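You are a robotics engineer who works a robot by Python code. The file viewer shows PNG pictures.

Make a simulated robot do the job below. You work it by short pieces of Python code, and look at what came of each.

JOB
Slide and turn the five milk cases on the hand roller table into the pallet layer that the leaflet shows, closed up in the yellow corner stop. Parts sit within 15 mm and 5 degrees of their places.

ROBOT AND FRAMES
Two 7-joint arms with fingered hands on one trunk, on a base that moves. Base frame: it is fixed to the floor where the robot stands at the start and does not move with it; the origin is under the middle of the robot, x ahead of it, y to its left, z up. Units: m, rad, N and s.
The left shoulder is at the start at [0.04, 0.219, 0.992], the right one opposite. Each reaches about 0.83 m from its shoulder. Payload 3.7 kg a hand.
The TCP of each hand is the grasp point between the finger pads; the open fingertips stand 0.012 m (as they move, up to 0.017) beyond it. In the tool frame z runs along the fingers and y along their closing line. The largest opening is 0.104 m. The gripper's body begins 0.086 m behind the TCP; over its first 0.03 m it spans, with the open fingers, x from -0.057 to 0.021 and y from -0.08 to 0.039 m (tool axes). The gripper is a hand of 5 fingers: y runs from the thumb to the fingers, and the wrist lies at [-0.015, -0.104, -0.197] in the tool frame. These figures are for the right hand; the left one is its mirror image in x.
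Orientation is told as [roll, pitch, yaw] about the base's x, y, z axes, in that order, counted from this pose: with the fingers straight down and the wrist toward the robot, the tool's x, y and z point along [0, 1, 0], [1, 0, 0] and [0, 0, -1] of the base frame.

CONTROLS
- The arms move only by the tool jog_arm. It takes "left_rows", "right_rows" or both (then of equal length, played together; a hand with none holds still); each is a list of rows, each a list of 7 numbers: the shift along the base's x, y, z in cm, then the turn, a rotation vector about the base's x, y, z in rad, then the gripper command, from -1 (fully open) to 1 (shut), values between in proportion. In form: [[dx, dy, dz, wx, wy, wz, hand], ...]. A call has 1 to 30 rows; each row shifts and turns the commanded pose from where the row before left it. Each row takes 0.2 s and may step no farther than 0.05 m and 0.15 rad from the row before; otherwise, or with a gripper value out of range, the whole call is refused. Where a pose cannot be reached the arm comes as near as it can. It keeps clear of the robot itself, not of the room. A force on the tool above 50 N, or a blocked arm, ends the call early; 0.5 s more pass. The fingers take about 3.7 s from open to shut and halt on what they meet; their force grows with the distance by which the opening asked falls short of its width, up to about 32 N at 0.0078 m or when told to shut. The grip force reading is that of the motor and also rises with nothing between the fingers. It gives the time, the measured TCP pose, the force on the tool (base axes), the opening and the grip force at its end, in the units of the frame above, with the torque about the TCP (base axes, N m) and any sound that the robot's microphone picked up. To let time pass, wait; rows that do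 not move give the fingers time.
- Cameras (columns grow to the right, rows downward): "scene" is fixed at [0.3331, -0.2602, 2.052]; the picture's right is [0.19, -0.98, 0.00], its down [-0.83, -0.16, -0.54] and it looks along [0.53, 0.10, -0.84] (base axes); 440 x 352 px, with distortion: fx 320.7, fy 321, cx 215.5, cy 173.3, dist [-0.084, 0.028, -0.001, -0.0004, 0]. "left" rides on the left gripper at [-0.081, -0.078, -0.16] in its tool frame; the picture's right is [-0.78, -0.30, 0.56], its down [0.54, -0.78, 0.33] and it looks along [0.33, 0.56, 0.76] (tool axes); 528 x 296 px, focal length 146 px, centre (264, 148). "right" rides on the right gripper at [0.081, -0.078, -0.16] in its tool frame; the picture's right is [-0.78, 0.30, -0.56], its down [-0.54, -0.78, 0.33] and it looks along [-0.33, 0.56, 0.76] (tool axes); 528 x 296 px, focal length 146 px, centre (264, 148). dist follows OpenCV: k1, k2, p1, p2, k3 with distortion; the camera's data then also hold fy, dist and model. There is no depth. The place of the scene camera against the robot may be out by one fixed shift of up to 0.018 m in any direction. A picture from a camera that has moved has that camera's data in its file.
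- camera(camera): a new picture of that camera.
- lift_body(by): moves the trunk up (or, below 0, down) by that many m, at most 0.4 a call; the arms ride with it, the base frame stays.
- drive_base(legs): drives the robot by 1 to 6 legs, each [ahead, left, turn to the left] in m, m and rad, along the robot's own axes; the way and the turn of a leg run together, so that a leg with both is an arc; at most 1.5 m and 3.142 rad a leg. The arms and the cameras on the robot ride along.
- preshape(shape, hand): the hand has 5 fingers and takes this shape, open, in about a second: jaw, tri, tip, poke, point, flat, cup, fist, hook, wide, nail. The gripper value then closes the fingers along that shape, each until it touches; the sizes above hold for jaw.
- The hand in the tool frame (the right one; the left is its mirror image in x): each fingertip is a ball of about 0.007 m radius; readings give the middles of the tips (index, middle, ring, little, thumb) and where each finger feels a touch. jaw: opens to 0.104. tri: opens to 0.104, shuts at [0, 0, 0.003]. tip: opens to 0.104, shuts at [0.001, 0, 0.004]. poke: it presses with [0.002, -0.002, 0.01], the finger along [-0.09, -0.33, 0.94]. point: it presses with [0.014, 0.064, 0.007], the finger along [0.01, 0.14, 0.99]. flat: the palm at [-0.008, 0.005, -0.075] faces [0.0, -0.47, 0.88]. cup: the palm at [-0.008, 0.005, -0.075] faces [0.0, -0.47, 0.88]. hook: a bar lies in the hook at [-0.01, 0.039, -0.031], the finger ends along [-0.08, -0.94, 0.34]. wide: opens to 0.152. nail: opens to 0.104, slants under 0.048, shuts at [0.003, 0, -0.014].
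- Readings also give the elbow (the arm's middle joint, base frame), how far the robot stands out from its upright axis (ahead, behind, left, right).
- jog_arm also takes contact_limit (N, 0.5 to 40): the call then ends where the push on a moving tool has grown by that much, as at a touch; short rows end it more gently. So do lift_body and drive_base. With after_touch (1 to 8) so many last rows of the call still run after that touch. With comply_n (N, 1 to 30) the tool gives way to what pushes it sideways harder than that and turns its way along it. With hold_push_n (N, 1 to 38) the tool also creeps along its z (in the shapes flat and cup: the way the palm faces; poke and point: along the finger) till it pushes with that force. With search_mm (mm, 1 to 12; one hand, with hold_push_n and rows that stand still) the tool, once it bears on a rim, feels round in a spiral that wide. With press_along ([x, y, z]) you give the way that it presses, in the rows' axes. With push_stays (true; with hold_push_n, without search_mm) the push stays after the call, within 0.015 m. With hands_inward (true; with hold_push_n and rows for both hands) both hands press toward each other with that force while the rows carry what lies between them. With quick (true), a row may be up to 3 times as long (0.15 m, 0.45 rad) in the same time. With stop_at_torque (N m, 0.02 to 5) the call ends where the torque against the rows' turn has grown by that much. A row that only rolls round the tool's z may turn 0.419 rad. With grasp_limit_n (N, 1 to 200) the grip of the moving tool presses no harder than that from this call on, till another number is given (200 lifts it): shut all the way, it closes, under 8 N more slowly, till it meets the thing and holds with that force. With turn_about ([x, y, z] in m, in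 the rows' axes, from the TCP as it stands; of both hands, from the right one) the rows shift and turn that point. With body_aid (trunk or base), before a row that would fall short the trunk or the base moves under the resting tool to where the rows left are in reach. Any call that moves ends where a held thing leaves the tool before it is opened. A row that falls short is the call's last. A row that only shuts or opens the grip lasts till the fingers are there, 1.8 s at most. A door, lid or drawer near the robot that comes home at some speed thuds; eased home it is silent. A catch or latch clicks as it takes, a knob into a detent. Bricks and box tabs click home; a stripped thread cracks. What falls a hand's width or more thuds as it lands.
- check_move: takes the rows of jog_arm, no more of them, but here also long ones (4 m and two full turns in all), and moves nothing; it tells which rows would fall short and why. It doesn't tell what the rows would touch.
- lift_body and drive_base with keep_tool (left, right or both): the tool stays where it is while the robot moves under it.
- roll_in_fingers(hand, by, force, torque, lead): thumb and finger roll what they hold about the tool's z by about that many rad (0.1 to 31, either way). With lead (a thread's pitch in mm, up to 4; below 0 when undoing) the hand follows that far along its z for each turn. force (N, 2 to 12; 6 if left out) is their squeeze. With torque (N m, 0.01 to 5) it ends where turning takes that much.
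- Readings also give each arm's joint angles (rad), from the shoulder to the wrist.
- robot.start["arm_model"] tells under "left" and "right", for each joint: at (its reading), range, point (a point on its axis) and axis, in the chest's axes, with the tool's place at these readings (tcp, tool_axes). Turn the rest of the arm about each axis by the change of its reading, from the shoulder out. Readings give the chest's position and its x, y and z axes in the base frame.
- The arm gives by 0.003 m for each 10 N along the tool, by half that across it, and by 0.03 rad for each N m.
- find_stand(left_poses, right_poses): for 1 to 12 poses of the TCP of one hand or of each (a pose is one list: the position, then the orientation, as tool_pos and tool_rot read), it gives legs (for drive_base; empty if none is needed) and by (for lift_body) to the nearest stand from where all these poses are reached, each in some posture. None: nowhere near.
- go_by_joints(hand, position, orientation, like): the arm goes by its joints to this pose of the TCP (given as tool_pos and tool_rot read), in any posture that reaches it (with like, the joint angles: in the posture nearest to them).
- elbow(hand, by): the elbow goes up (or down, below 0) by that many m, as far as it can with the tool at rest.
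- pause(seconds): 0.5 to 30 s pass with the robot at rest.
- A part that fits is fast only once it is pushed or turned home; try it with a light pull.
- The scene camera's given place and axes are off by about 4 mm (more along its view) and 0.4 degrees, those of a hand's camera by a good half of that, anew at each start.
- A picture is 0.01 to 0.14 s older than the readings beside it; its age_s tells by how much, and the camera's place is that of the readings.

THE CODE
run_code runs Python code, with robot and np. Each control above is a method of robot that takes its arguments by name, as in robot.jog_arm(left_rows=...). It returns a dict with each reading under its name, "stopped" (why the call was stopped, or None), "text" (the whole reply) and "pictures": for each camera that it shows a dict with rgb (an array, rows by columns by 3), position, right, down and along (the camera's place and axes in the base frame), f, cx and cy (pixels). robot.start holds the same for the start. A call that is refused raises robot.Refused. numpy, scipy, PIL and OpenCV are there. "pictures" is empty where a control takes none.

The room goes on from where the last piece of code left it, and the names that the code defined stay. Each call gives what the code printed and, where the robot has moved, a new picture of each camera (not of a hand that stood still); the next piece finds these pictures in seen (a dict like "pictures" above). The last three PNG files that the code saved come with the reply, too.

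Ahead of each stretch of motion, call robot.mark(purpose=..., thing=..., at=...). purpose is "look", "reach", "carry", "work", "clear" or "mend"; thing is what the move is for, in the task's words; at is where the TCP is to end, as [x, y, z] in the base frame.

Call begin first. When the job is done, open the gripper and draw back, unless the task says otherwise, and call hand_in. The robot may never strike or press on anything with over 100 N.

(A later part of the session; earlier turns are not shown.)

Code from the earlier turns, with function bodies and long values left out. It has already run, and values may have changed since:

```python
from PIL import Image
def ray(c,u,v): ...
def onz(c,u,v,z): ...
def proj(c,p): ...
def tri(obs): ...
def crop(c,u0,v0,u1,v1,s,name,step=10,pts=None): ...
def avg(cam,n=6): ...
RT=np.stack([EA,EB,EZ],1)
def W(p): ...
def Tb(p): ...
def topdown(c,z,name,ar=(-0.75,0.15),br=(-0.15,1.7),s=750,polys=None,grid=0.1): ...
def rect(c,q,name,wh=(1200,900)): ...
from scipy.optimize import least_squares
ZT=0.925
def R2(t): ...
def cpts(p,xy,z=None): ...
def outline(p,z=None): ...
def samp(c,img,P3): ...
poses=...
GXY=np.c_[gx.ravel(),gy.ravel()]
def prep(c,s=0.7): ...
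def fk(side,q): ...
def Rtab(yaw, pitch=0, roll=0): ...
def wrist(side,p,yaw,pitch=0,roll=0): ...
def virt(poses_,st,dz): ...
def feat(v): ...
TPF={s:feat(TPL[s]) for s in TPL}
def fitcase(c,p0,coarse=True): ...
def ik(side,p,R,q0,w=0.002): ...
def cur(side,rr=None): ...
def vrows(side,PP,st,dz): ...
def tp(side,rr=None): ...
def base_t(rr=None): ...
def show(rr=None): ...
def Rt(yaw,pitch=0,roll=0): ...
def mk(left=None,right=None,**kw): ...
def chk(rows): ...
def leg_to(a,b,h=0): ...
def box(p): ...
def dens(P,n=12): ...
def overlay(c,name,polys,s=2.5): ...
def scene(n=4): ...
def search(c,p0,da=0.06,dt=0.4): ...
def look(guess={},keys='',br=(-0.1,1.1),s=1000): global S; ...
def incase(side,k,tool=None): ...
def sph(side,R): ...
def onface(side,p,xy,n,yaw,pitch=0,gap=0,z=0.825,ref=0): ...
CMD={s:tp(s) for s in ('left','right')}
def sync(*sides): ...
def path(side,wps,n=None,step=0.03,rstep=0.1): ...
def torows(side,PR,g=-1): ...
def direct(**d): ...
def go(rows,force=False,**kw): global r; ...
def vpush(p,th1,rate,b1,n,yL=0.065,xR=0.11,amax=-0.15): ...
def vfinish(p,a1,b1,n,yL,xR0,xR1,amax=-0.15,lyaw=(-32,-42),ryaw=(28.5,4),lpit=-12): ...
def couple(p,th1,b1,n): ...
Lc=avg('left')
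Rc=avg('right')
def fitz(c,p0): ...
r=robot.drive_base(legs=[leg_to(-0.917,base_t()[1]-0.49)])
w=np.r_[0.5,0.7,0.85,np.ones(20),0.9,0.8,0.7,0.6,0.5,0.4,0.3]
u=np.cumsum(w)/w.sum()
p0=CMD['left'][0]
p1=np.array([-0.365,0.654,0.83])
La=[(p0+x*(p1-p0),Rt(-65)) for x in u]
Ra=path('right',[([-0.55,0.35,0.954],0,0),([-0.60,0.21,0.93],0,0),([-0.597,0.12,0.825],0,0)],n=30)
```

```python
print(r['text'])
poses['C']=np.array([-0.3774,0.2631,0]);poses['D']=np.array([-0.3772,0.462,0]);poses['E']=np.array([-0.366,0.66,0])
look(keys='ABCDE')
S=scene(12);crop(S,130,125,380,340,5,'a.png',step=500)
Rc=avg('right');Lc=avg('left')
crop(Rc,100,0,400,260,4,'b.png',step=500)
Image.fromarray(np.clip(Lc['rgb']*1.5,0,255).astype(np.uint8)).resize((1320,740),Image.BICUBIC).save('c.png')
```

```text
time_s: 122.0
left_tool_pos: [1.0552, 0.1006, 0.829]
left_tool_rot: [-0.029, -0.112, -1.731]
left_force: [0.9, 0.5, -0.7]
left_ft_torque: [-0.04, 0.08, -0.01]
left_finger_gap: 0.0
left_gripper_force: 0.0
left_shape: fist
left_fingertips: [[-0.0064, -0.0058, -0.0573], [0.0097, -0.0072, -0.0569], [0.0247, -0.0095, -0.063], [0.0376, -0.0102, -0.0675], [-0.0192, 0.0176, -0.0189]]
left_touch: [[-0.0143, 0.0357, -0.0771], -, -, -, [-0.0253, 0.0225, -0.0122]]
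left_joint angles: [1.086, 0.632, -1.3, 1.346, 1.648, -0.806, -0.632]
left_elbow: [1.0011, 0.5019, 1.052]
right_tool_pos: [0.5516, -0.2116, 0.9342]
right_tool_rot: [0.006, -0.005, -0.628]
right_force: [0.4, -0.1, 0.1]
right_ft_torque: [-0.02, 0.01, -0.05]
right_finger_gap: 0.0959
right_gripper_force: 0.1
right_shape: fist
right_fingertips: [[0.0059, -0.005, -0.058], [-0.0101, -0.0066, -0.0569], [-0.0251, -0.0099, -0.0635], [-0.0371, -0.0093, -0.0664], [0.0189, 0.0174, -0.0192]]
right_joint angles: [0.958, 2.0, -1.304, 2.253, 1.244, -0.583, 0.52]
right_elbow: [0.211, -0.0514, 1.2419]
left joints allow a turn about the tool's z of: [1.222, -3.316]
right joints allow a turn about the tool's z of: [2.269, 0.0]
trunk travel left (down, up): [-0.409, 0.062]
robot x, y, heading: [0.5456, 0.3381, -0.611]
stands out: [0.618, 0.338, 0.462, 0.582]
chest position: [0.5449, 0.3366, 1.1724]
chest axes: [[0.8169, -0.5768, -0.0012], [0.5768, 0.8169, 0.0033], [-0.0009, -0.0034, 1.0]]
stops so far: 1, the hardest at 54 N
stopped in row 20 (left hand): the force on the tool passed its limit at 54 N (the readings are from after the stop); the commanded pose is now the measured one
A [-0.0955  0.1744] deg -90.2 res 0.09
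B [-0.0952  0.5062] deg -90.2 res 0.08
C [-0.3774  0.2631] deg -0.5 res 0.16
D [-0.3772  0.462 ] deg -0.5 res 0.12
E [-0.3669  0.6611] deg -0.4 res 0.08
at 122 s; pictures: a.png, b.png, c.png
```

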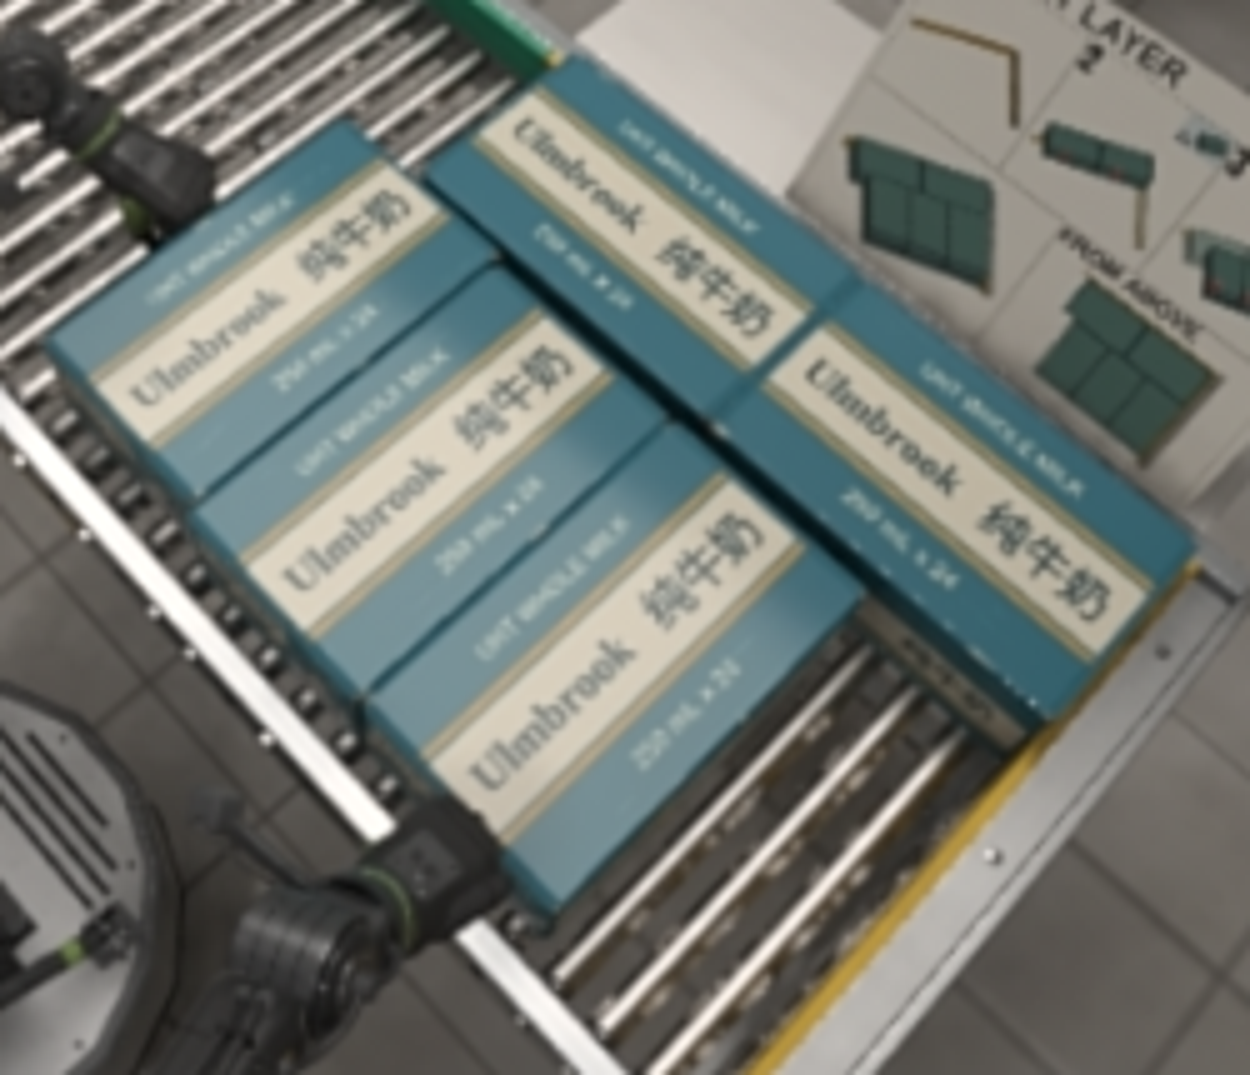

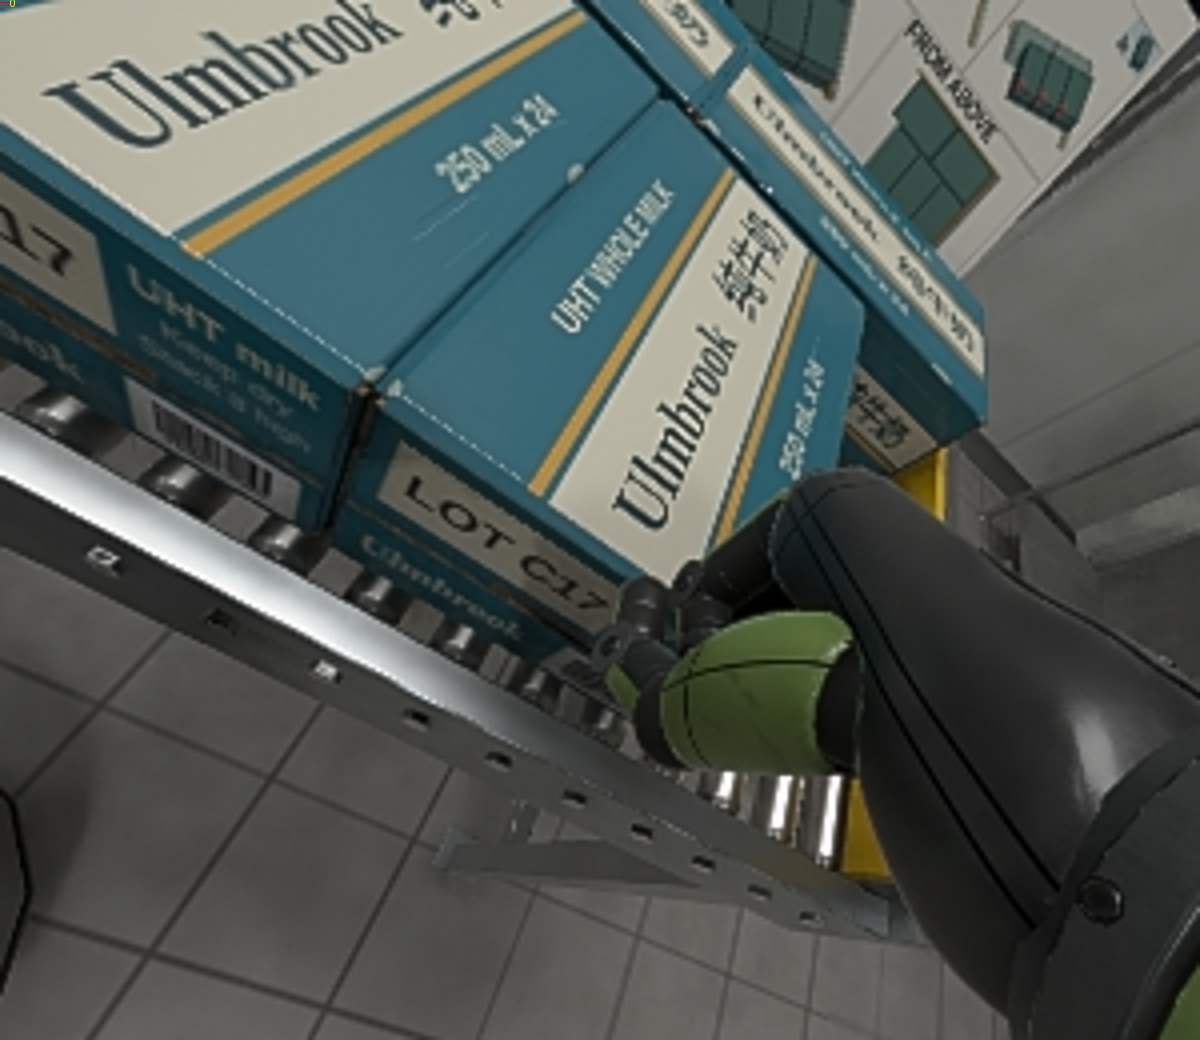

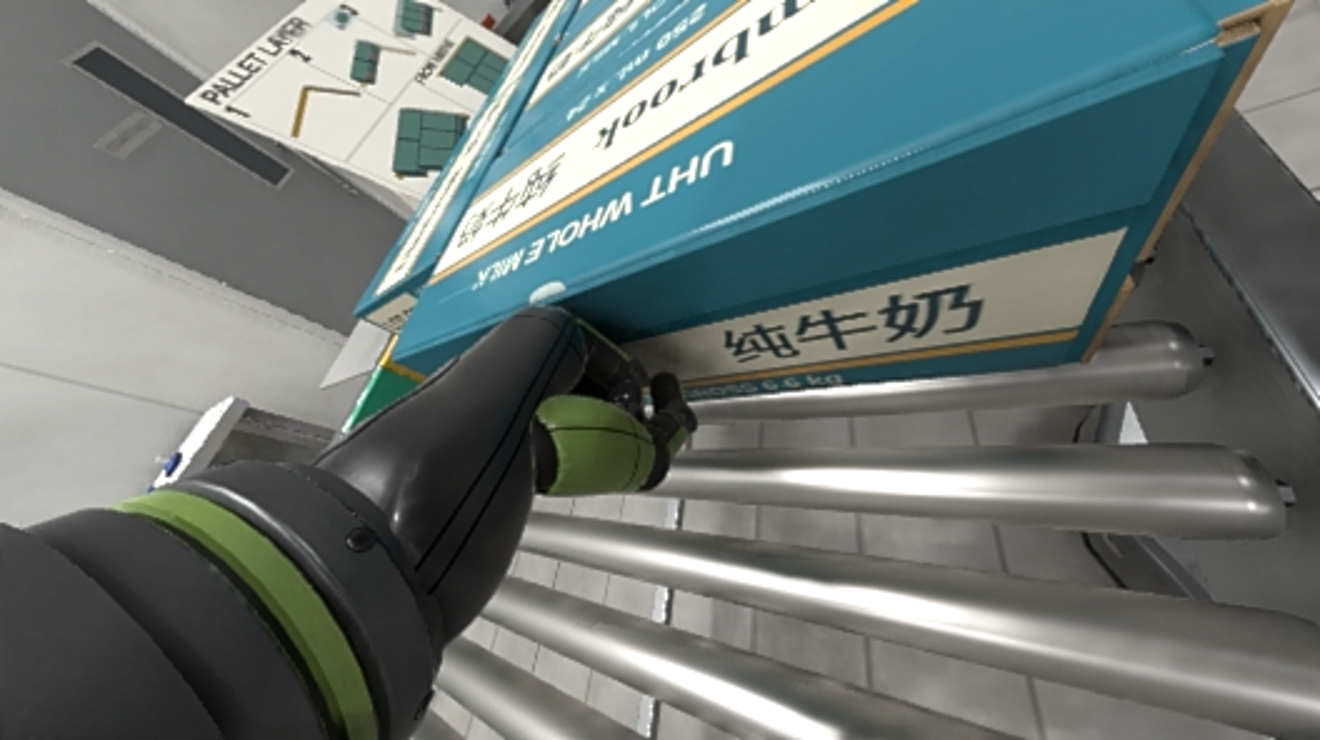

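```python
sync()
EF=0.7917-0.0325  # face from the left touch
print(incase('left','E'))
pE=np.array([-0.362,poses['E'][1],poses['E'][2]]);CW=0.198
lE=onface('left',pE,(0.087,CW/2),(0,1),-52,0,gap=0.003,z=0.822)
rE=onface('right',pE,(-0.105,CW/2),(0,1),-20,0,gap=0.012,z=0.817,ref=3)
print(lE,rE)
rows=mk(left=[([-0.355,0.803,0.828],-62,-3),lE],right=[([-0.55,0.33,0.955],0,0),([-0.505,0.50,0.955],-5,0),([rE[0][0],rE[0][1]-0.03,0.95],-20,0),([rE[0][0],rE[0][1]+0.003,0.92],-20,0),rE],step=0.028)
chk(rows)
rr=mk(left=[lE,(np.array(lE[0])-[0,0.175,0],-52,0)],right=[([-0.505,0.50,0.955],-5,0),([rE[0][0],rE[0][1],0.95],-20,0),rE,(np.array(rE[0])-[0,0.185,0],-20,0)],step=0.04)
rr={'left_rows':rows['left_rows'][:]+[[*(RT@np.array([0,-17.5,0])),0,0,0,-1]],'right_rows':rows['right_rows'][:]+[[*(RT@np.array([0,-18.5,0])),0,0,0,-1]]}
print(len(rr['left_rows']));chk(rr)
```

```text
[[ 0.0062  0.1012  0.91  ]
 [-0.0079  0.1006  0.8444]]
([np.float64(-0.2858253693565331), np.float64(0.7993415013947957), 0.822], -52, 0) ([np.float64(-0.4710661895569992), np.float64(0.8357319132468896), 0.817], -20, 0)
every row is in reach
27
every row is in reach
at 122 s; pictures: scene
```

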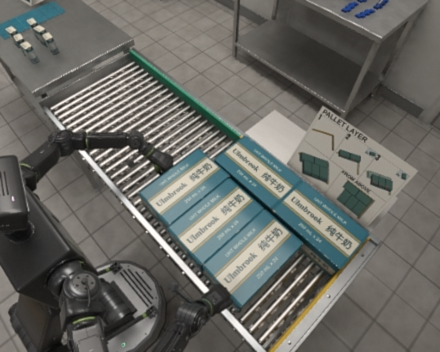

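```python
lE=([-0.283,0.8005,0.822],-52,0);rE=([-0.472,0.835,0.817],-20,0)
robot.mark(purpose="reach",thing="three front milk cases",at=W(rE[0]).tolist())
Ra=path('right',[([-0.55,0.33,0.955],0,0),([-0.51,0.50,0.955],-5,0),([-0.51,0.80,0.95],-20,0),([-0.505,0.84,0.92],-20,0),([-0.49,0.839,0.85],-20,0),rE],step=0.028)
La=path('left',[([-0.355,0.803,0.828],-62,-3),lE],n=10);La+= [La[-1]]*(len(Ra)-10)
go({'left_rows':torows('left',La),'right_rows':torows('right',Ra)})
go(mk(right=[([-0.472,0.812,0.817],-20,0)],step=0.004),contact_limit=4)
print(incase('right','E'),incase('left','E',[-0.0143,0.0357,-0.0771]))
```

```text
every row is in reach
t 128.4 stopped None base [-0.916  0.686  0.015] chest z 1.1719 {}
  left [-0.2831  0.8047  0.8209] rpy [  0.5   1.5 -51.9] F [-0.3  0.1  0.3] M [-0.01  0.02  0.01] elb [-0.59  1.02  1.07] q [ 1.21  0.4  -1.36  0.95  1.54 -0.86 -0.51]
  right [-0.4689  0.8438  0.8172] rpy [ -0.1   0.1 -19.6] F [-0.4 -0.3  0.6] M [ 0.03 -0.   -0.01] elb [-0.6   0.57  1.05] q [ 1.16 -0.25 -1.64  1.26  0.57 -1.7   1.89]
every row is in reach
t 130.3 stopped stopped in row 6 (right hand): the force on the tool changed by as much as was asked; the commanded pose now lies on the row's line, as far along as the tool got base [-0.916  0.686  0.015] chest z 1.1719 {'right_touch': [None, None, None, [-0.0559, 0.0225, -0.0816], None]}
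  left [-0.2831  0.8049  0.8211] rpy [  0.6   1.5 -51.9] F [-0.  -0.3 -0.5] M [0.03 0.02 0.04] elb [-0.6   1.02  1.07] q [ 1.21  0.4  -1.36  0.95  1.54 -0.86 -0.51]
  right [-0.4711  0.8221  0.8199] rpy [ -0.4   0.1 -19.6] F [-0.2  0.5  0.7] M [-0.06 -0.   -0.03] elb [-0.59  0.55  1.05] q [ 1.16 -0.18 -1.64  1.37  0.56 -1.73  1.9 ]
[[-0.1022  0.1006  0.9019]] [[0.0946 0.1053 0.8971]]
at 130 s; pictures: scene, right, left
```

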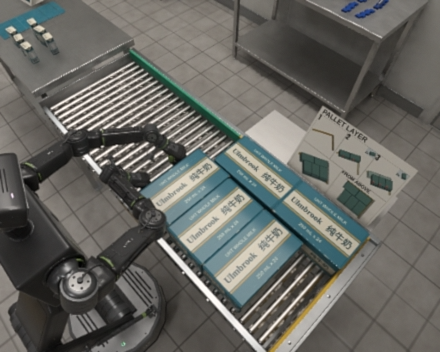

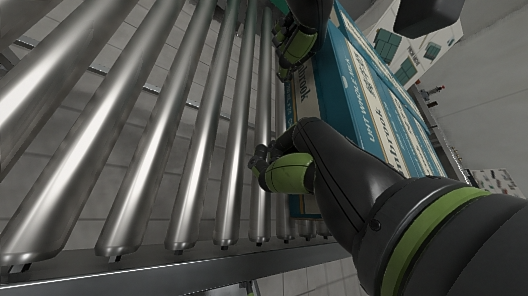

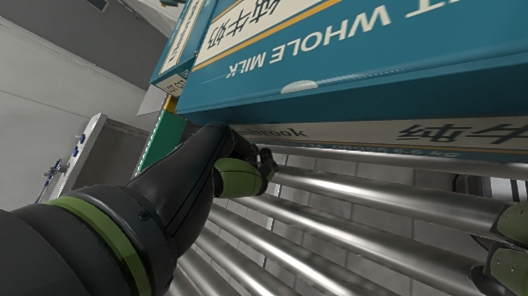

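```python
sync()
def shift(n=None,w=None,**d):
    w=np.ones(n) if w is None else np.array(w,float);w=w/w.sum()
    return {s+'_rows':[[float(x) for x in (*(RT@np.array(v,float)*100*k),0,0,0,-1)] for k in w] for s,v in d.items()}
robot.mark(purpose="work",thing="three front milk cases",at=W([-0.283,0.645,0.821]).tolist())
go(shift(9,left=[0,-0.0445,0],right=[0,-0.04,0]))
for k in 'CDE': poses[k]=poses[k]+[0,-0.018,0]
S=scene()
for k in 'CDE': poses[k]=fitcase(S,poses[k])[0]
look(keys='ABCDE');print(incase('right','E'),incase('left','E'))
```

```text
every row is in reach
t 132.6 stopped None base [-0.916  0.686  0.015] chest z 1.1732 {'left_touch': [[-0.0163, 0.0356, -0.0781], None, None, None, None], 'right_touch': [None, None, None, [-0.0546, 0.0209, -0.0811], None]}
  left [-0.2833  0.7684  0.8187] rpy [ -0.3   0.1 -51.2] F [-1.6 14.  -0.1] M [-1.03 -0.11  0.08] elb [-0.59  1.    1.07] q [ 1.2   0.32 -1.36  0.93  1.49 -0.83 -0.43]
  right [-0.4728  0.7889  0.8179] rpy [ -2.7  -0.5 -18.6] F [ 1.3 19.8 -3.6] M [-1.44  0.02  0.07] elb [-0.59  0.52  1.05] q [ 1.16 -0.07 -1.65  1.5   0.56 -1.77  1.89]
A [-0.0955  0.1745] deg -90.2 res 0.09
B [-0.0953  0.5062] deg -90.2 res 0.09
C [-0.3773  0.2336] deg -0.2 res 0.15
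D [-0.3773  0.4325] deg -0.2 res 0.13
E [-0.3667  0.631 ] deg -0.2 res 0.10
[[-0.1034  0.1031  0.9016]] [[0.093  0.0999 0.8968]]
at 133 s; pictures: scene, right, left, top.png
```

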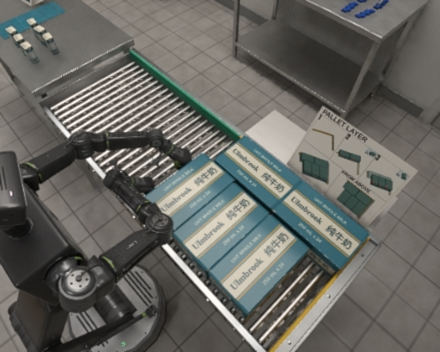

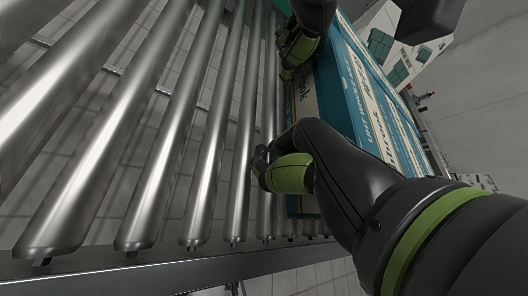

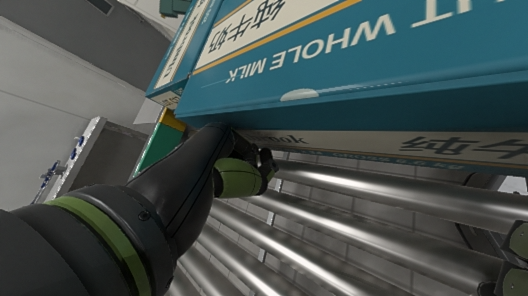

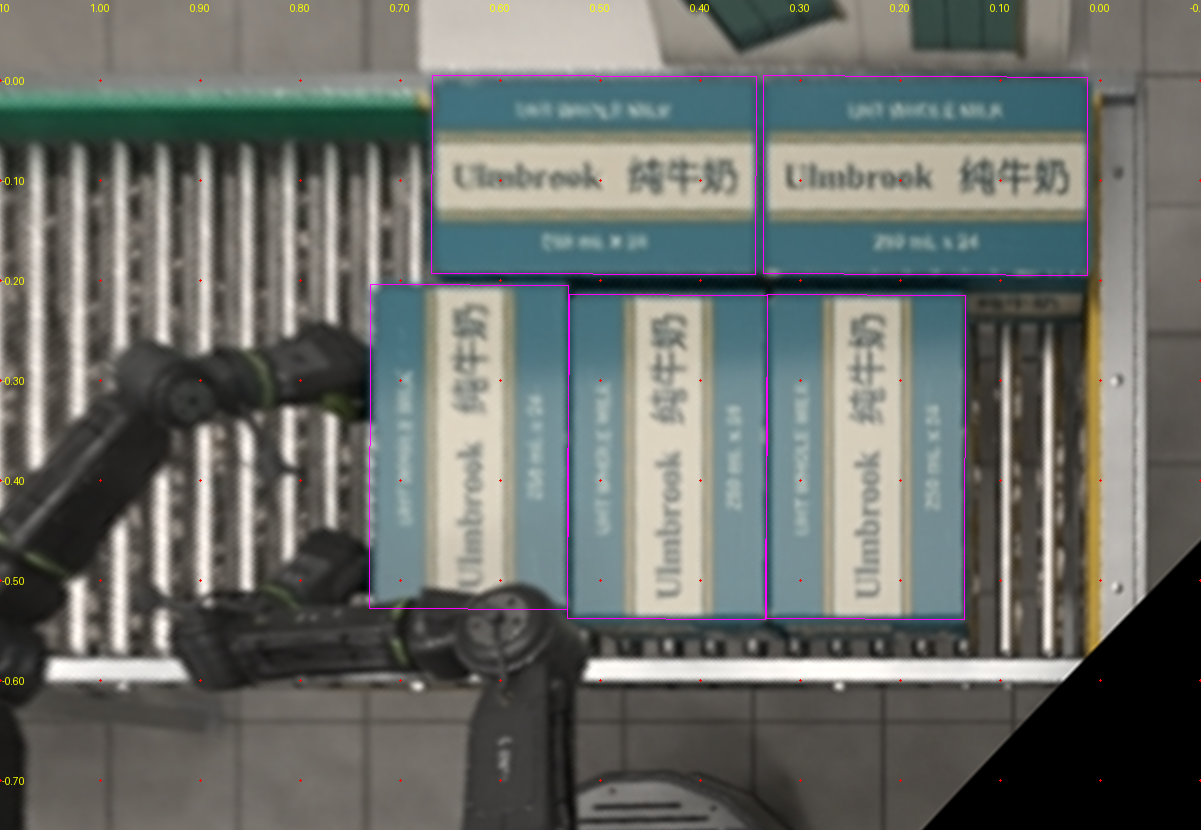

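```python
go(shift(22,left=[0,-0.1215,0],right=[0,-0.121,0]))
d=tp('left')[0][1]-0.7684
S=scene()
for k in 'CDE': poses[k]=fitcase(S,poses[k]+[0,d,0],False)[0]
look(keys='ABCDE');print(incase('right','E'),incase('left','E'))
```

```text
every row is in reach
t 137.7 stopped None base [-0.916  0.686  0.015] chest z 1.1711 {'left_touch': [[-0.0158, 0.0343, -0.0787], None, None, None, None], 'right_touch': [None, None, None, [-0.0555, 0.0203, -0.0813], None]}
  left [-0.2794  0.6485  0.8193] rpy [ -0.4  -0.1 -51.2] F [-1.  17.1  1.3] M [-1.38 -0.12  0.1 ] elb [-0.58  0.89  1.07] q [ 1.23 -0.01 -1.36  0.65  1.41 -0.8  -0.35]
  right [-0.4719  0.6686  0.8191] rpy [ -2.8  -1.  -18.8] F [-1.8 21.8  0.4] M [-1.87 -0.18 -0.03] elb [-0.59  0.4   1.05] q [ 1.17  0.3  -1.66  1.86  0.53 -1.75  1.89]
A [-0.0954  0.1744] deg -90.2 res 0.09
B [-0.0954  0.5062] deg -90.2 res 0.08
C [-0.3771  0.1135] deg -0.2 res 0.17
D [-0.3772  0.3128] deg -0.2 res 0.15
E [-0.3649  0.5115] deg -0.2 res 0.13
[[-0.106   0.102   0.9033]] [[0.0947 0.1011 0.8982]]
at 138 s; pictures: scene, right, left, top.png
```

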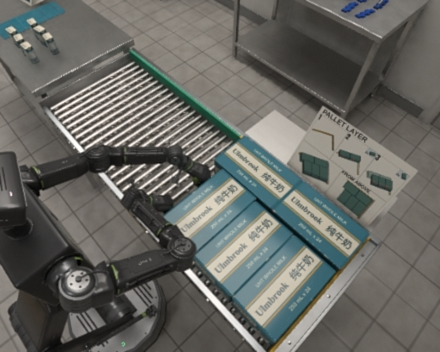

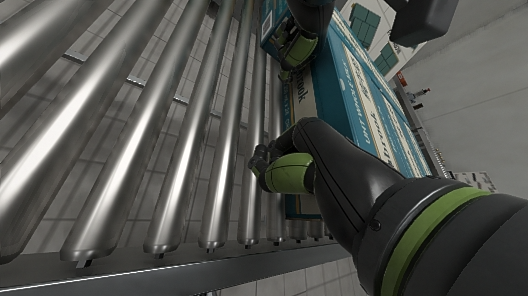

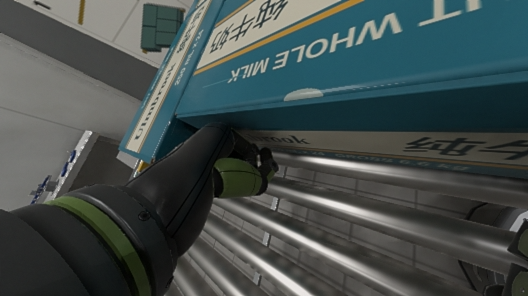

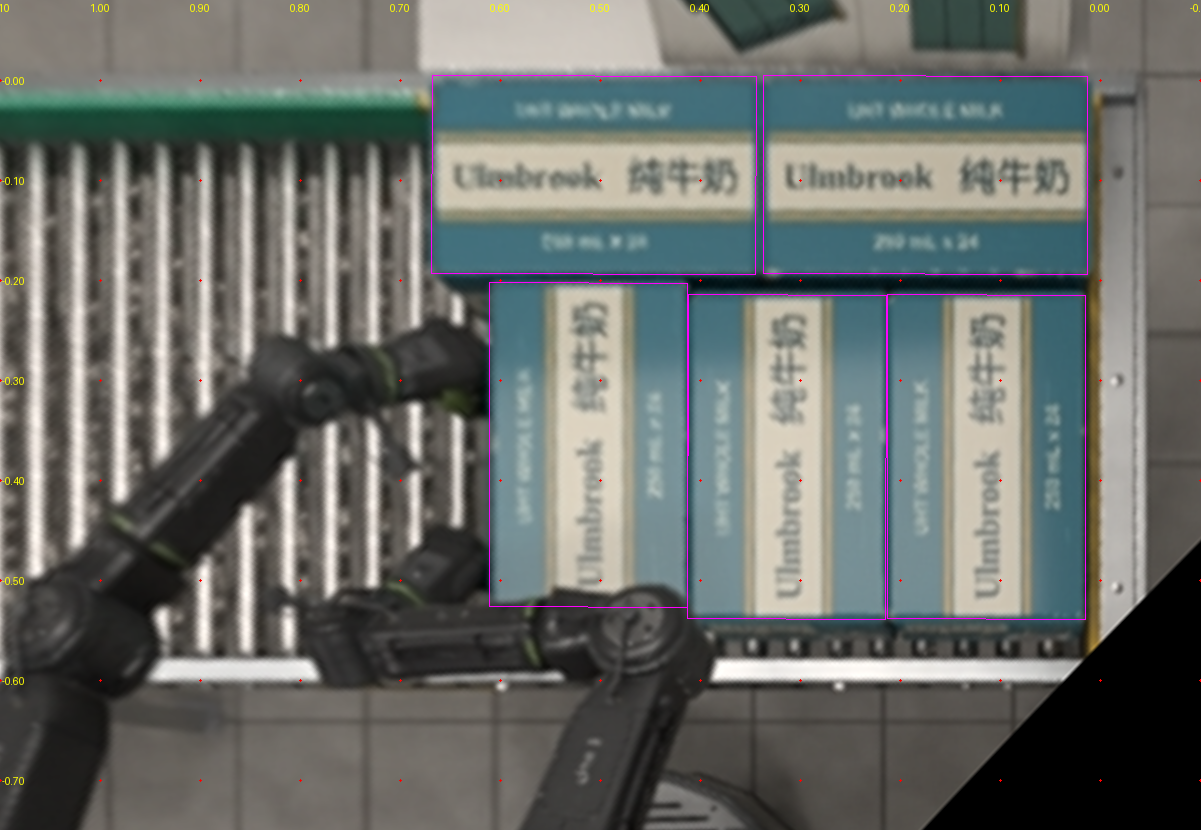

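```python
go(shift(3,left=[0,-0.007,0],right=[0,-0.007,0]))
look(keys='ABCDE')
```

```text
every row is in reach
t 138.9 stopped None base [-0.916  0.686  0.015] chest z 1.1711 {'left_touch': [[-0.0158, 0.0345, -0.0789], None, None, None, None], 'right_touch': [None, None, None, [-0.0553, 0.0211, -0.0807], None]}
  left [-0.2791  0.6426  0.8187] rpy [ -0.4   0.2 -51.1] F [ 0.2 15.6  0. ] M [-1.12 -0.08  0.11] elb [-0.58  0.89  1.07] q [ 1.23 -0.03 -1.36  0.63  1.4  -0.81 -0.35]
  right [-0.4716  0.6624  0.8187] rpy [ -2.9  -1.3 -18.9] F [-1.1 22.8 -0.5] M [-1.94 -0.1   0.  ] elb [-0.59  0.4   1.05] q [ 1.17  0.32 -1.66  1.87  0.53 -1.75  1.89]
A [-0.0954  0.1745] deg -90.2 res 0.09
B [-0.0954  0.5062] deg -90.2 res 0.08
C [-0.3772  0.108 ] deg -0.2 res 0.17
D [-0.3772  0.307 ] deg -0.2 res 0.15
E [-0.3648  0.5058] deg -0.1 res 0.12
at 139 s; pictures: scene, right, left, top.png
```

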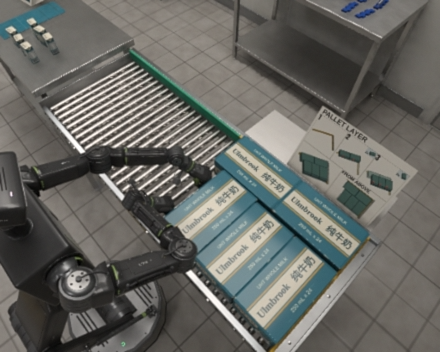

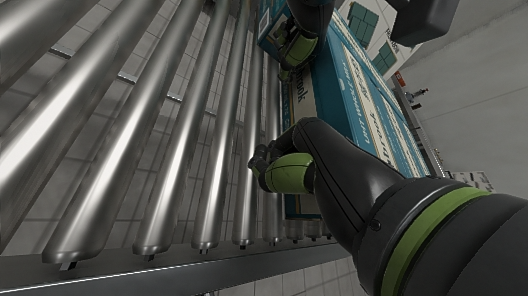

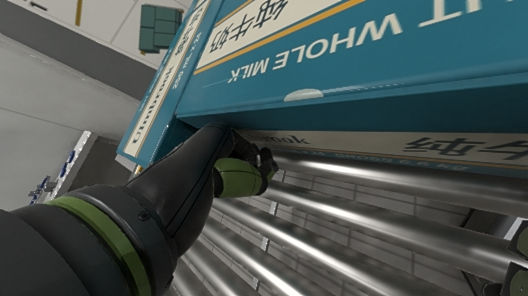

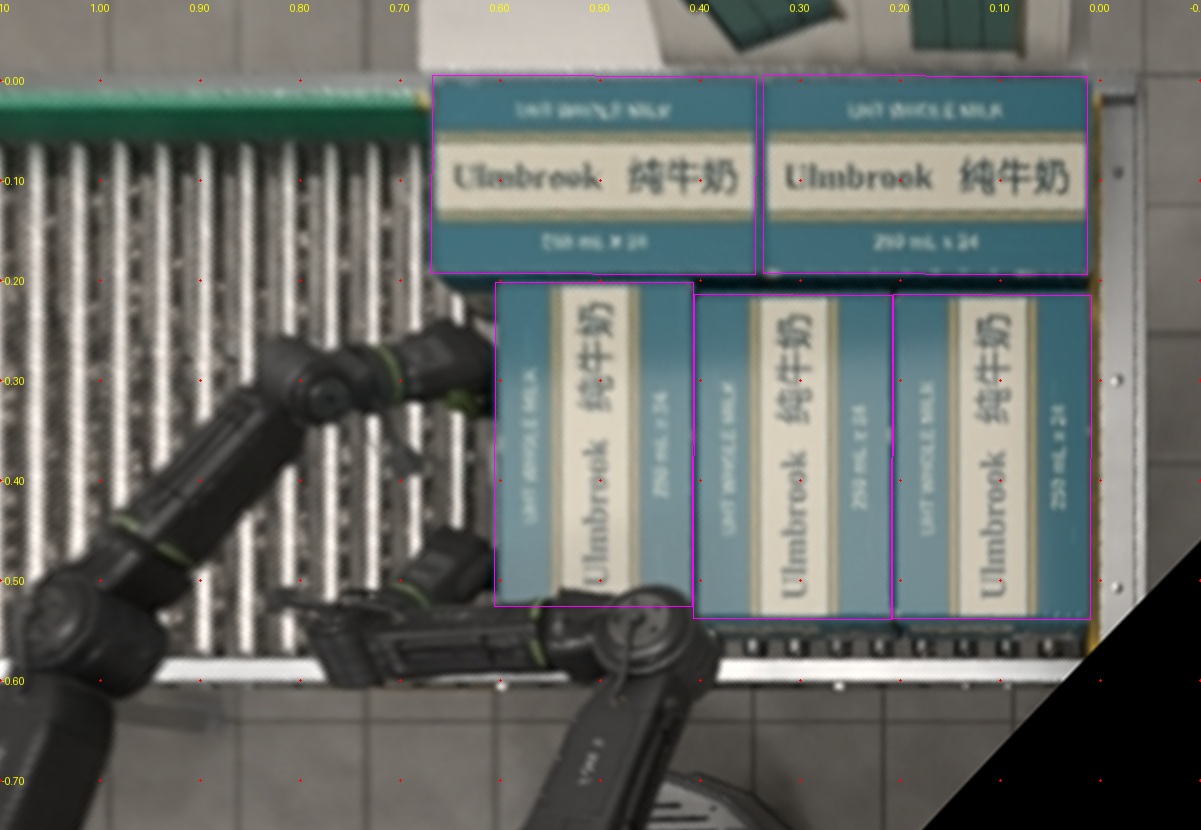

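```python
S=scene(12)
im=topdown(S,0.923,'a.png',ar=(-0.6,0.03),br=(-0.06,0.25),s=2000,grid=0.05)
img=prep(S,0.3)
bs=np.arange(0.03,-0.02,-0.0005)
for a0,a1 in [(-0.04,-0.02),(-0.18,-0.15),(-0.28,-0.23),(-0.4,-0.3),(-0.52,-0.42),(-0.56,-0.553)]:
    pr=np.mean([samp(S,img,np.c_[np.full(len(bs),a),bs,np.full(len(bs),0.923)]) for a in np.linspace(a0,a1,15)],0)
    y=pr[:,0]-pr[:,2];i=np.argmax(y);h=(y[i]+y[:10].mean())/2;j=np.argmax(y>h)
    print(a0,a1,'teal/yellow edge %.4f'%bs[j],'peak %.4f %.0f'%(bs[i],y[i]))
```

```text
-0.04 -0.02 teal/yellow edge 0.0095 peak 0.0020 41
-0.18 -0.15 teal/yellow edge 0.0090 peak 0.0025 31
-0.28 -0.23 teal/yellow edge 0.0100 peak 0.0035 42
-0.4 -0.3 teal/yellow edge 0.0095 peak 0.0035 36
-0.52 -0.42 teal/yellow edge 0.0095 peak 0.0035 38
-0.56 -0.553 teal/yellow edge 0.0125 peak 0.0065 83
at 139 s; pictures: a.png
```

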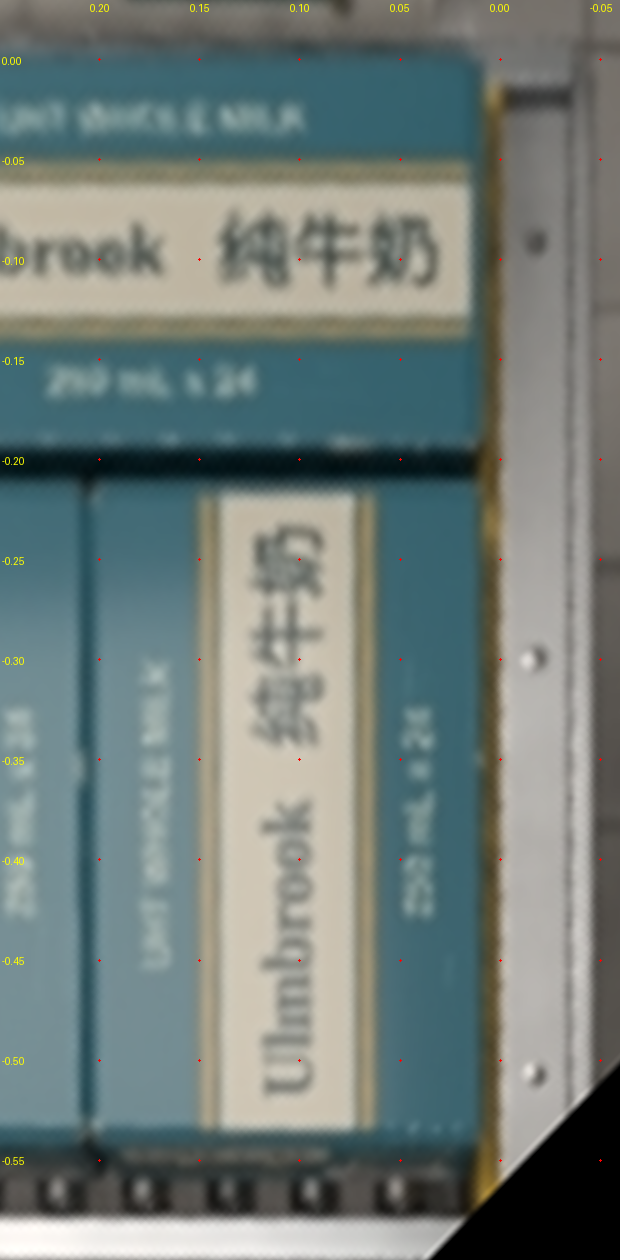

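```python
robot.mark(purpose="reach",thing="fifth milk case",at=W([-0.577,0.516,0.82]).tolist())
Ra=path('right',[([-0.474,0.678,0.82],-19,0)],n=2)
La=path('left',[([-0.283,0.658,0.822],-52,0)],n=2)
sv=dict(CMD);CMD['right']=Ra[-1];CMD['left']=La[-1]
Ra+=path('right',[([-0.555,0.68,0.82],-10,0),([-0.58,0.655,0.82],-5,0),([-0.58,0.54,0.82],0,0),([-0.577,0.516,0.82],0,0)],step=0.022)
La+=path('left',[([-0.32,0.72,0.86],-45,0),([-0.44,0.92,0.96],-10,0)],n=len(Ra)-2)
CMD.update(sv)
go({'left_rows':torows('left',La),'right_rows':torows('right',Ra)})
robot.mark(purpose="work",thing="fifth milk case",at=W([-0.549,0.516,0.82]).tolist())
go(mk(right=[([-0.549,0.516,0.82],0,0)],step=0.006))
look(keys='ABCDE');print(incase('right','E'))
```

```text
every row is in reach
t 143.1 stopped None base [-0.916  0.686  0.015] chest z 1.1732 {}
  left [-0.4407  0.9207  0.9605] rpy [ 0.2 -0.2 -9.8] F [ 0.   0.1 -0.6] M [ 0.05 -0.01 -0.01] elb [-0.72  1.19  1.14] q [ 1.35  1.1  -1.37  2.11  1.   -1.2   0.89]
  right [-0.5751  0.5153  0.8199] rpy [-0.1 -0.1 -0.2] F [-0.5  0.   0.6] M [ 0.04 -0.01 -0.01] elb [-0.69  0.22  1.1 ] q [ 1.23  0.99 -1.95  2.44  0.26 -1.39  1.74]
every row is in reach
t 144.6 stopped None base [-0.916  0.686  0.015] chest z 1.1719 {'right_touch': [None, [-0.0099, 0.0412, -0.0782], None, None, None]}
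  left [-0.4434  0.9206  0.9616] rpy [ 0.2 -0.4 -9.9] F [ 0.5 -1.1 -0.6] M [-0.02 -0.01  0.01] elb [-0.72  1.18  1.14] q [ 1.35  1.09 -1.37  2.1   1.   -1.2   0.89]
  right [-0.5582  0.5147  0.8175] rpy [ 0.3 -2.3 -0.4] F [-24.6  -0.6  -2.1] M [ 0.08 -1.9  -0.28] elb [-0.69  0.22  1.1 ] q [ 1.22  0.98 -1.93  2.39  0.24 -1.35  1.74]
A [-0.0954  0.1745] deg -90.2 res 0.09
B [-0.0953  0.5063] deg -90.2 res 0.08
C [-0.3771  0.1068] deg -0.2 res 0.18
D [-0.3772  0.3059] deg -0.2 res 0.15
E [-0.3607  0.5048] deg -0.2 res 0.10
[[-0.1596 -0.0012  0.8972]]
at 145 s; pictures: scene, right, left, top.png
```

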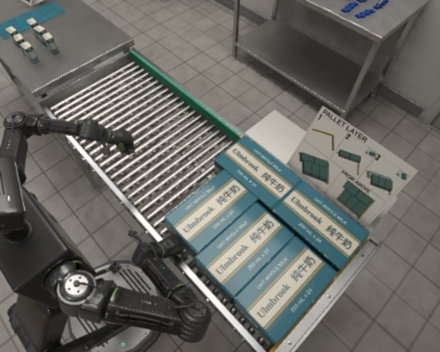

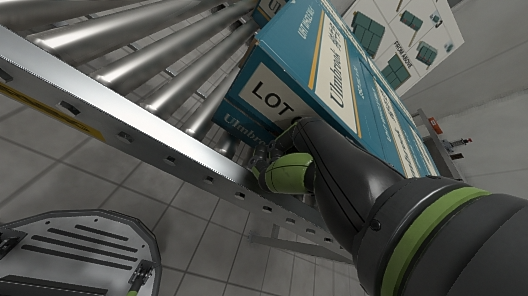

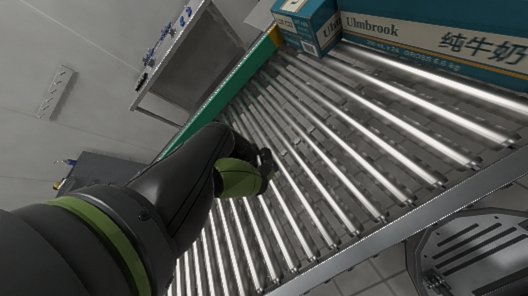

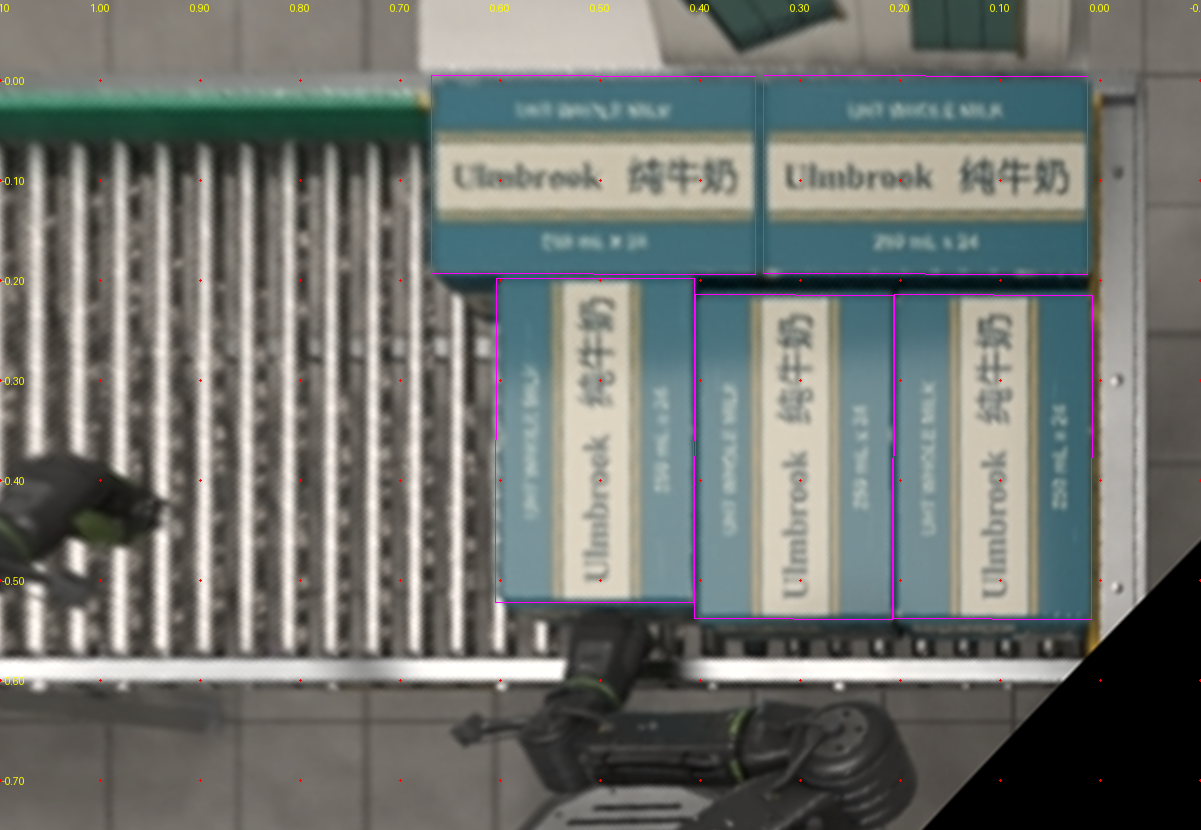

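```python
robot.mark(purpose="reach",thing="fourth milk case",at=W([-0.586,0.316,0.82]).tolist())
go(mk(right=[([-0.572,0.514,0.82],0,0),([-0.588,0.47,0.82],0,0),([-0.59,0.34,0.82],0,0),([-0.586,0.316,0.82],0,0)],step=0.024))
robot.mark(purpose="work",thing="fourth milk case",at=W([-0.546,0.316,0.82]).tolist())
go(mk(right=[([-0.546,0.316,0.82],0,0)],step=0.006))
look(keys='DE')
assert r['stopped'] is None and poses['D'][0]>-0.364
robot.mark(purpose="reach",thing="third milk case",at=W([-0.587,0.117,0.82]).tolist())
go(mk(right=[([-0.572,0.314,0.82],0,0),([-0.59,0.275,0.82],0,0),([-0.592,0.14,0.82],0,0),([-0.587,0.117,0.82],0,0)],step=0.024))
robot.mark(purpose="work",thing="third milk case",at=W([-0.547,0.117,0.82]).tolist())
go(mk(right=[([-0.547,0.117,0.82],0,0)],step=0.006))
look(keys='ABCDE')
```

```text
every row is in reach
t 147.1 stopped None base [-0.916  0.686  0.015] chest z 1.173 {}
  left [-0.4403  0.9195  0.9601] rpy [ 0.2  0.  -9.9] F [-0.1 -0.7  0.3] M [-0.02 -0.02  0.02] elb [-0.72  1.18  1.15] q [ 1.38  1.09 -1.39  2.1   1.   -1.18  0.89]
  right [-0.5841  0.315   0.8212] rpy [0.1 0.  0. ] F [ 0.2  0.2 -0.1] M [ 0.01 -0.02 -0.03] elb [-0.89  0.16  1.17] q [ 1.24  1.7  -1.93  2.28  0.41 -0.64  1.2 ]
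every row is in reach
t 149.0 stopped None base [-0.916  0.686  0.015] chest z 1.1727 {'right_touch': [None, [-0.0097, 0.0406, -0.0788], None, None, None]}
  left [-0.4455  0.9193  0.9608] rpy [  0.2  -0.1 -10. ] F [ 0.7  0.1 -0.2] M [ 0.02  0.01 -0.04] elb [-0.72  1.18  1.14] q [ 1.38  1.09 -1.39  2.09  1.   -1.18  0.89]
  right [-0.5597  0.3178  0.8183] rpy [ 1.3 -2.6 -1.5] F [-32.3   3.1   2.4] M [-0.24 -2.73 -0.32] elb [-0.87  0.15  1.17] q [ 1.24  1.62 -1.91  2.21  0.36 -0.63  1.3 ]
D [-0.3604  0.3061] deg -0.2 res 0.15
E [-0.3607  0.505 ] deg -0.2 res 0.10
every row is in reach
t 151.7 stopped None base [-0.916  0.686  0.015] chest z 1.1722 {}
  left [-0.4409  0.9189  0.9611] rpy [ 0.2 -0.1 -9.9] F [ 0.2 -0.2  0. ] M [0.02 0.01 0.02] elb [-0.72  1.19  1.15] q [ 1.38  1.09 -1.39  2.1   1.   -1.19  0.89]
  right [-0.586   0.1154  0.8196] rpy [ 0.   0.  -0.2] F [-0.5  0.4 -0.5] M [0.02 0.01 0.04] elb [-0.91  0.16  1.2 ] q [ 1.04  1.81 -1.72  1.67  2.   -0.27 -0.46]
every row is in reach
t 153.6 stopped None base [-0.916  0.686  0.015] chest z 1.1729 {'right_touch': [None, [-0.0095, 0.0409, -0.079], None, None, None]}
  left [-0.4436  0.9191  0.9612] rpy [ 0.2 -0.2 -9.9] F [-0.6  1.2 -0.3] M [-0.01 -0.02  0.03] elb [-0.72  1.18  1.15] q [ 1.38  1.09 -1.39  2.09  1.   -1.18  0.89]
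  right [-0.5598  0.1148  0.8156] rpy [-0.5 -3.  -0.9] F [-29.    2.   -0.1] M [-0.09 -2.28 -0.25] elb [-0.9   0.15  1.19] q [ 1.01  1.74 -1.69  1.62  1.97 -0.22 -0.41]
A [-0.0947  0.1745] deg -90.1 res 0.09
B [-0.0953  0.5065] deg -90.2 res 0.08
C [-0.36    0.1067] deg -0.2 res 0.18
D [-0.3605  0.3061] deg -0.2 res 0.15
E [-0.3607  0.505 ] deg -0.2 res 0.10
at 154 s; pictures: scene, right, top.png
```

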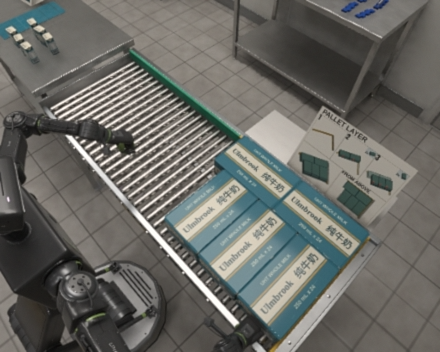

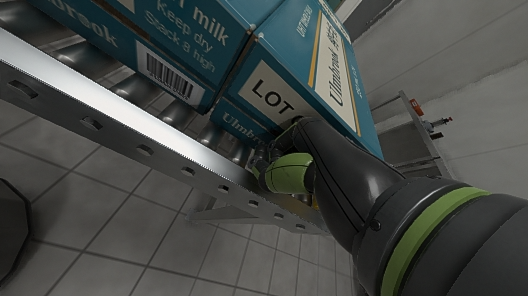

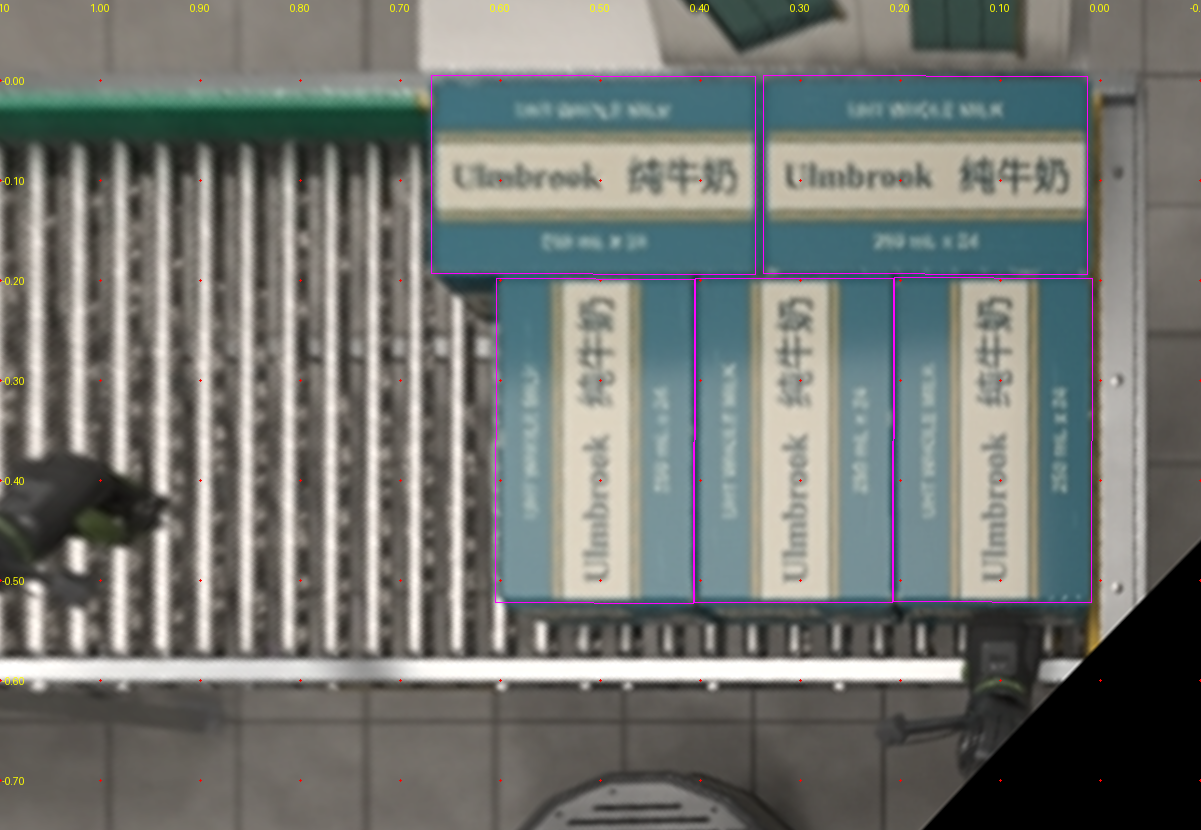

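```python
robot.mark(purpose="clear",thing="pallet layer",at=W([-0.665,0.16,0.95]).tolist())
go(mk(right=[([-0.585,0.118,0.828],0,0),([-0.665,0.16,0.95],0,0)],step=0.022))
r=robot.preshape(shape='jaw',hand='right')
r=robot.preshape(shape='jaw',hand='left');show()
look(keys='ABCDE')
S=scene(8);Image.fromarray(S['rgb']).resize((1320,1056),Image.LANCZOS).save('a.png')
topdown(S,0.923,'b.png',ar=(-0.65,0.2),br=(-0.1,0.8),s=1200,grid=5)
```

```text
every row is in reach
t 156.6 stopped None base [-0.916  0.686  0.015] chest z 1.173 {}
  left [-0.4425  0.9183  0.9611] rpy [ 0.2 -0.2 -9.9] F [-0.6  0.5 -0.1] M [-0.03  0.03 -0.03] elb [-0.72  1.18  1.15] q [ 1.38  1.09 -1.39  2.1   1.   -1.19  0.89]
  right [-0.6632  0.1585  0.9489] rpy [ 0.   0.  -0.2] F [ 0.4 -1.3  0.7] M [-0.01  0.02  0.04] elb [-1.02  0.21  1.27] q [ 1.01  2.26 -1.47  2.08  1.96 -0.48 -0.35]
t 158.4 stopped None base [-0.916  0.686  0.015] chest z 1.173 {}
  left [-0.4425  0.9183  0.9609] rpy [ 0.3  0.1 -9.9] F [ 0.3 -0.1 -0.1] M [-0.    0.02  0.03] elb [-0.72  1.18  1.15] q [ 1.38  1.09 -1.39  2.1   1.   -1.19  0.89]
  right [-0.6632  0.1587  0.9488] rpy [ 0.   0.  -0.2] F [-0.2  0.7  0.1] M [ 0.02 -0.01  0.02] elb [-1.02  0.21  1.27] q [ 1.01  2.26 -1.47  2.08  1.96 -0.48 -0.35]
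A [-0.0947  0.1745] deg -90.1 res 0.09
B [-0.0953  0.5064] deg -90.1 res 0.09
C [-0.36    0.1067] deg -0.2 res 0.18
D [-0.3605  0.3061] deg -0.2 res 0.15
E [-0.3607  0.505 ] deg -0.2 res 0.10
at 160 s; pictures: scene, right, left, top.png, a.png, b.png
```

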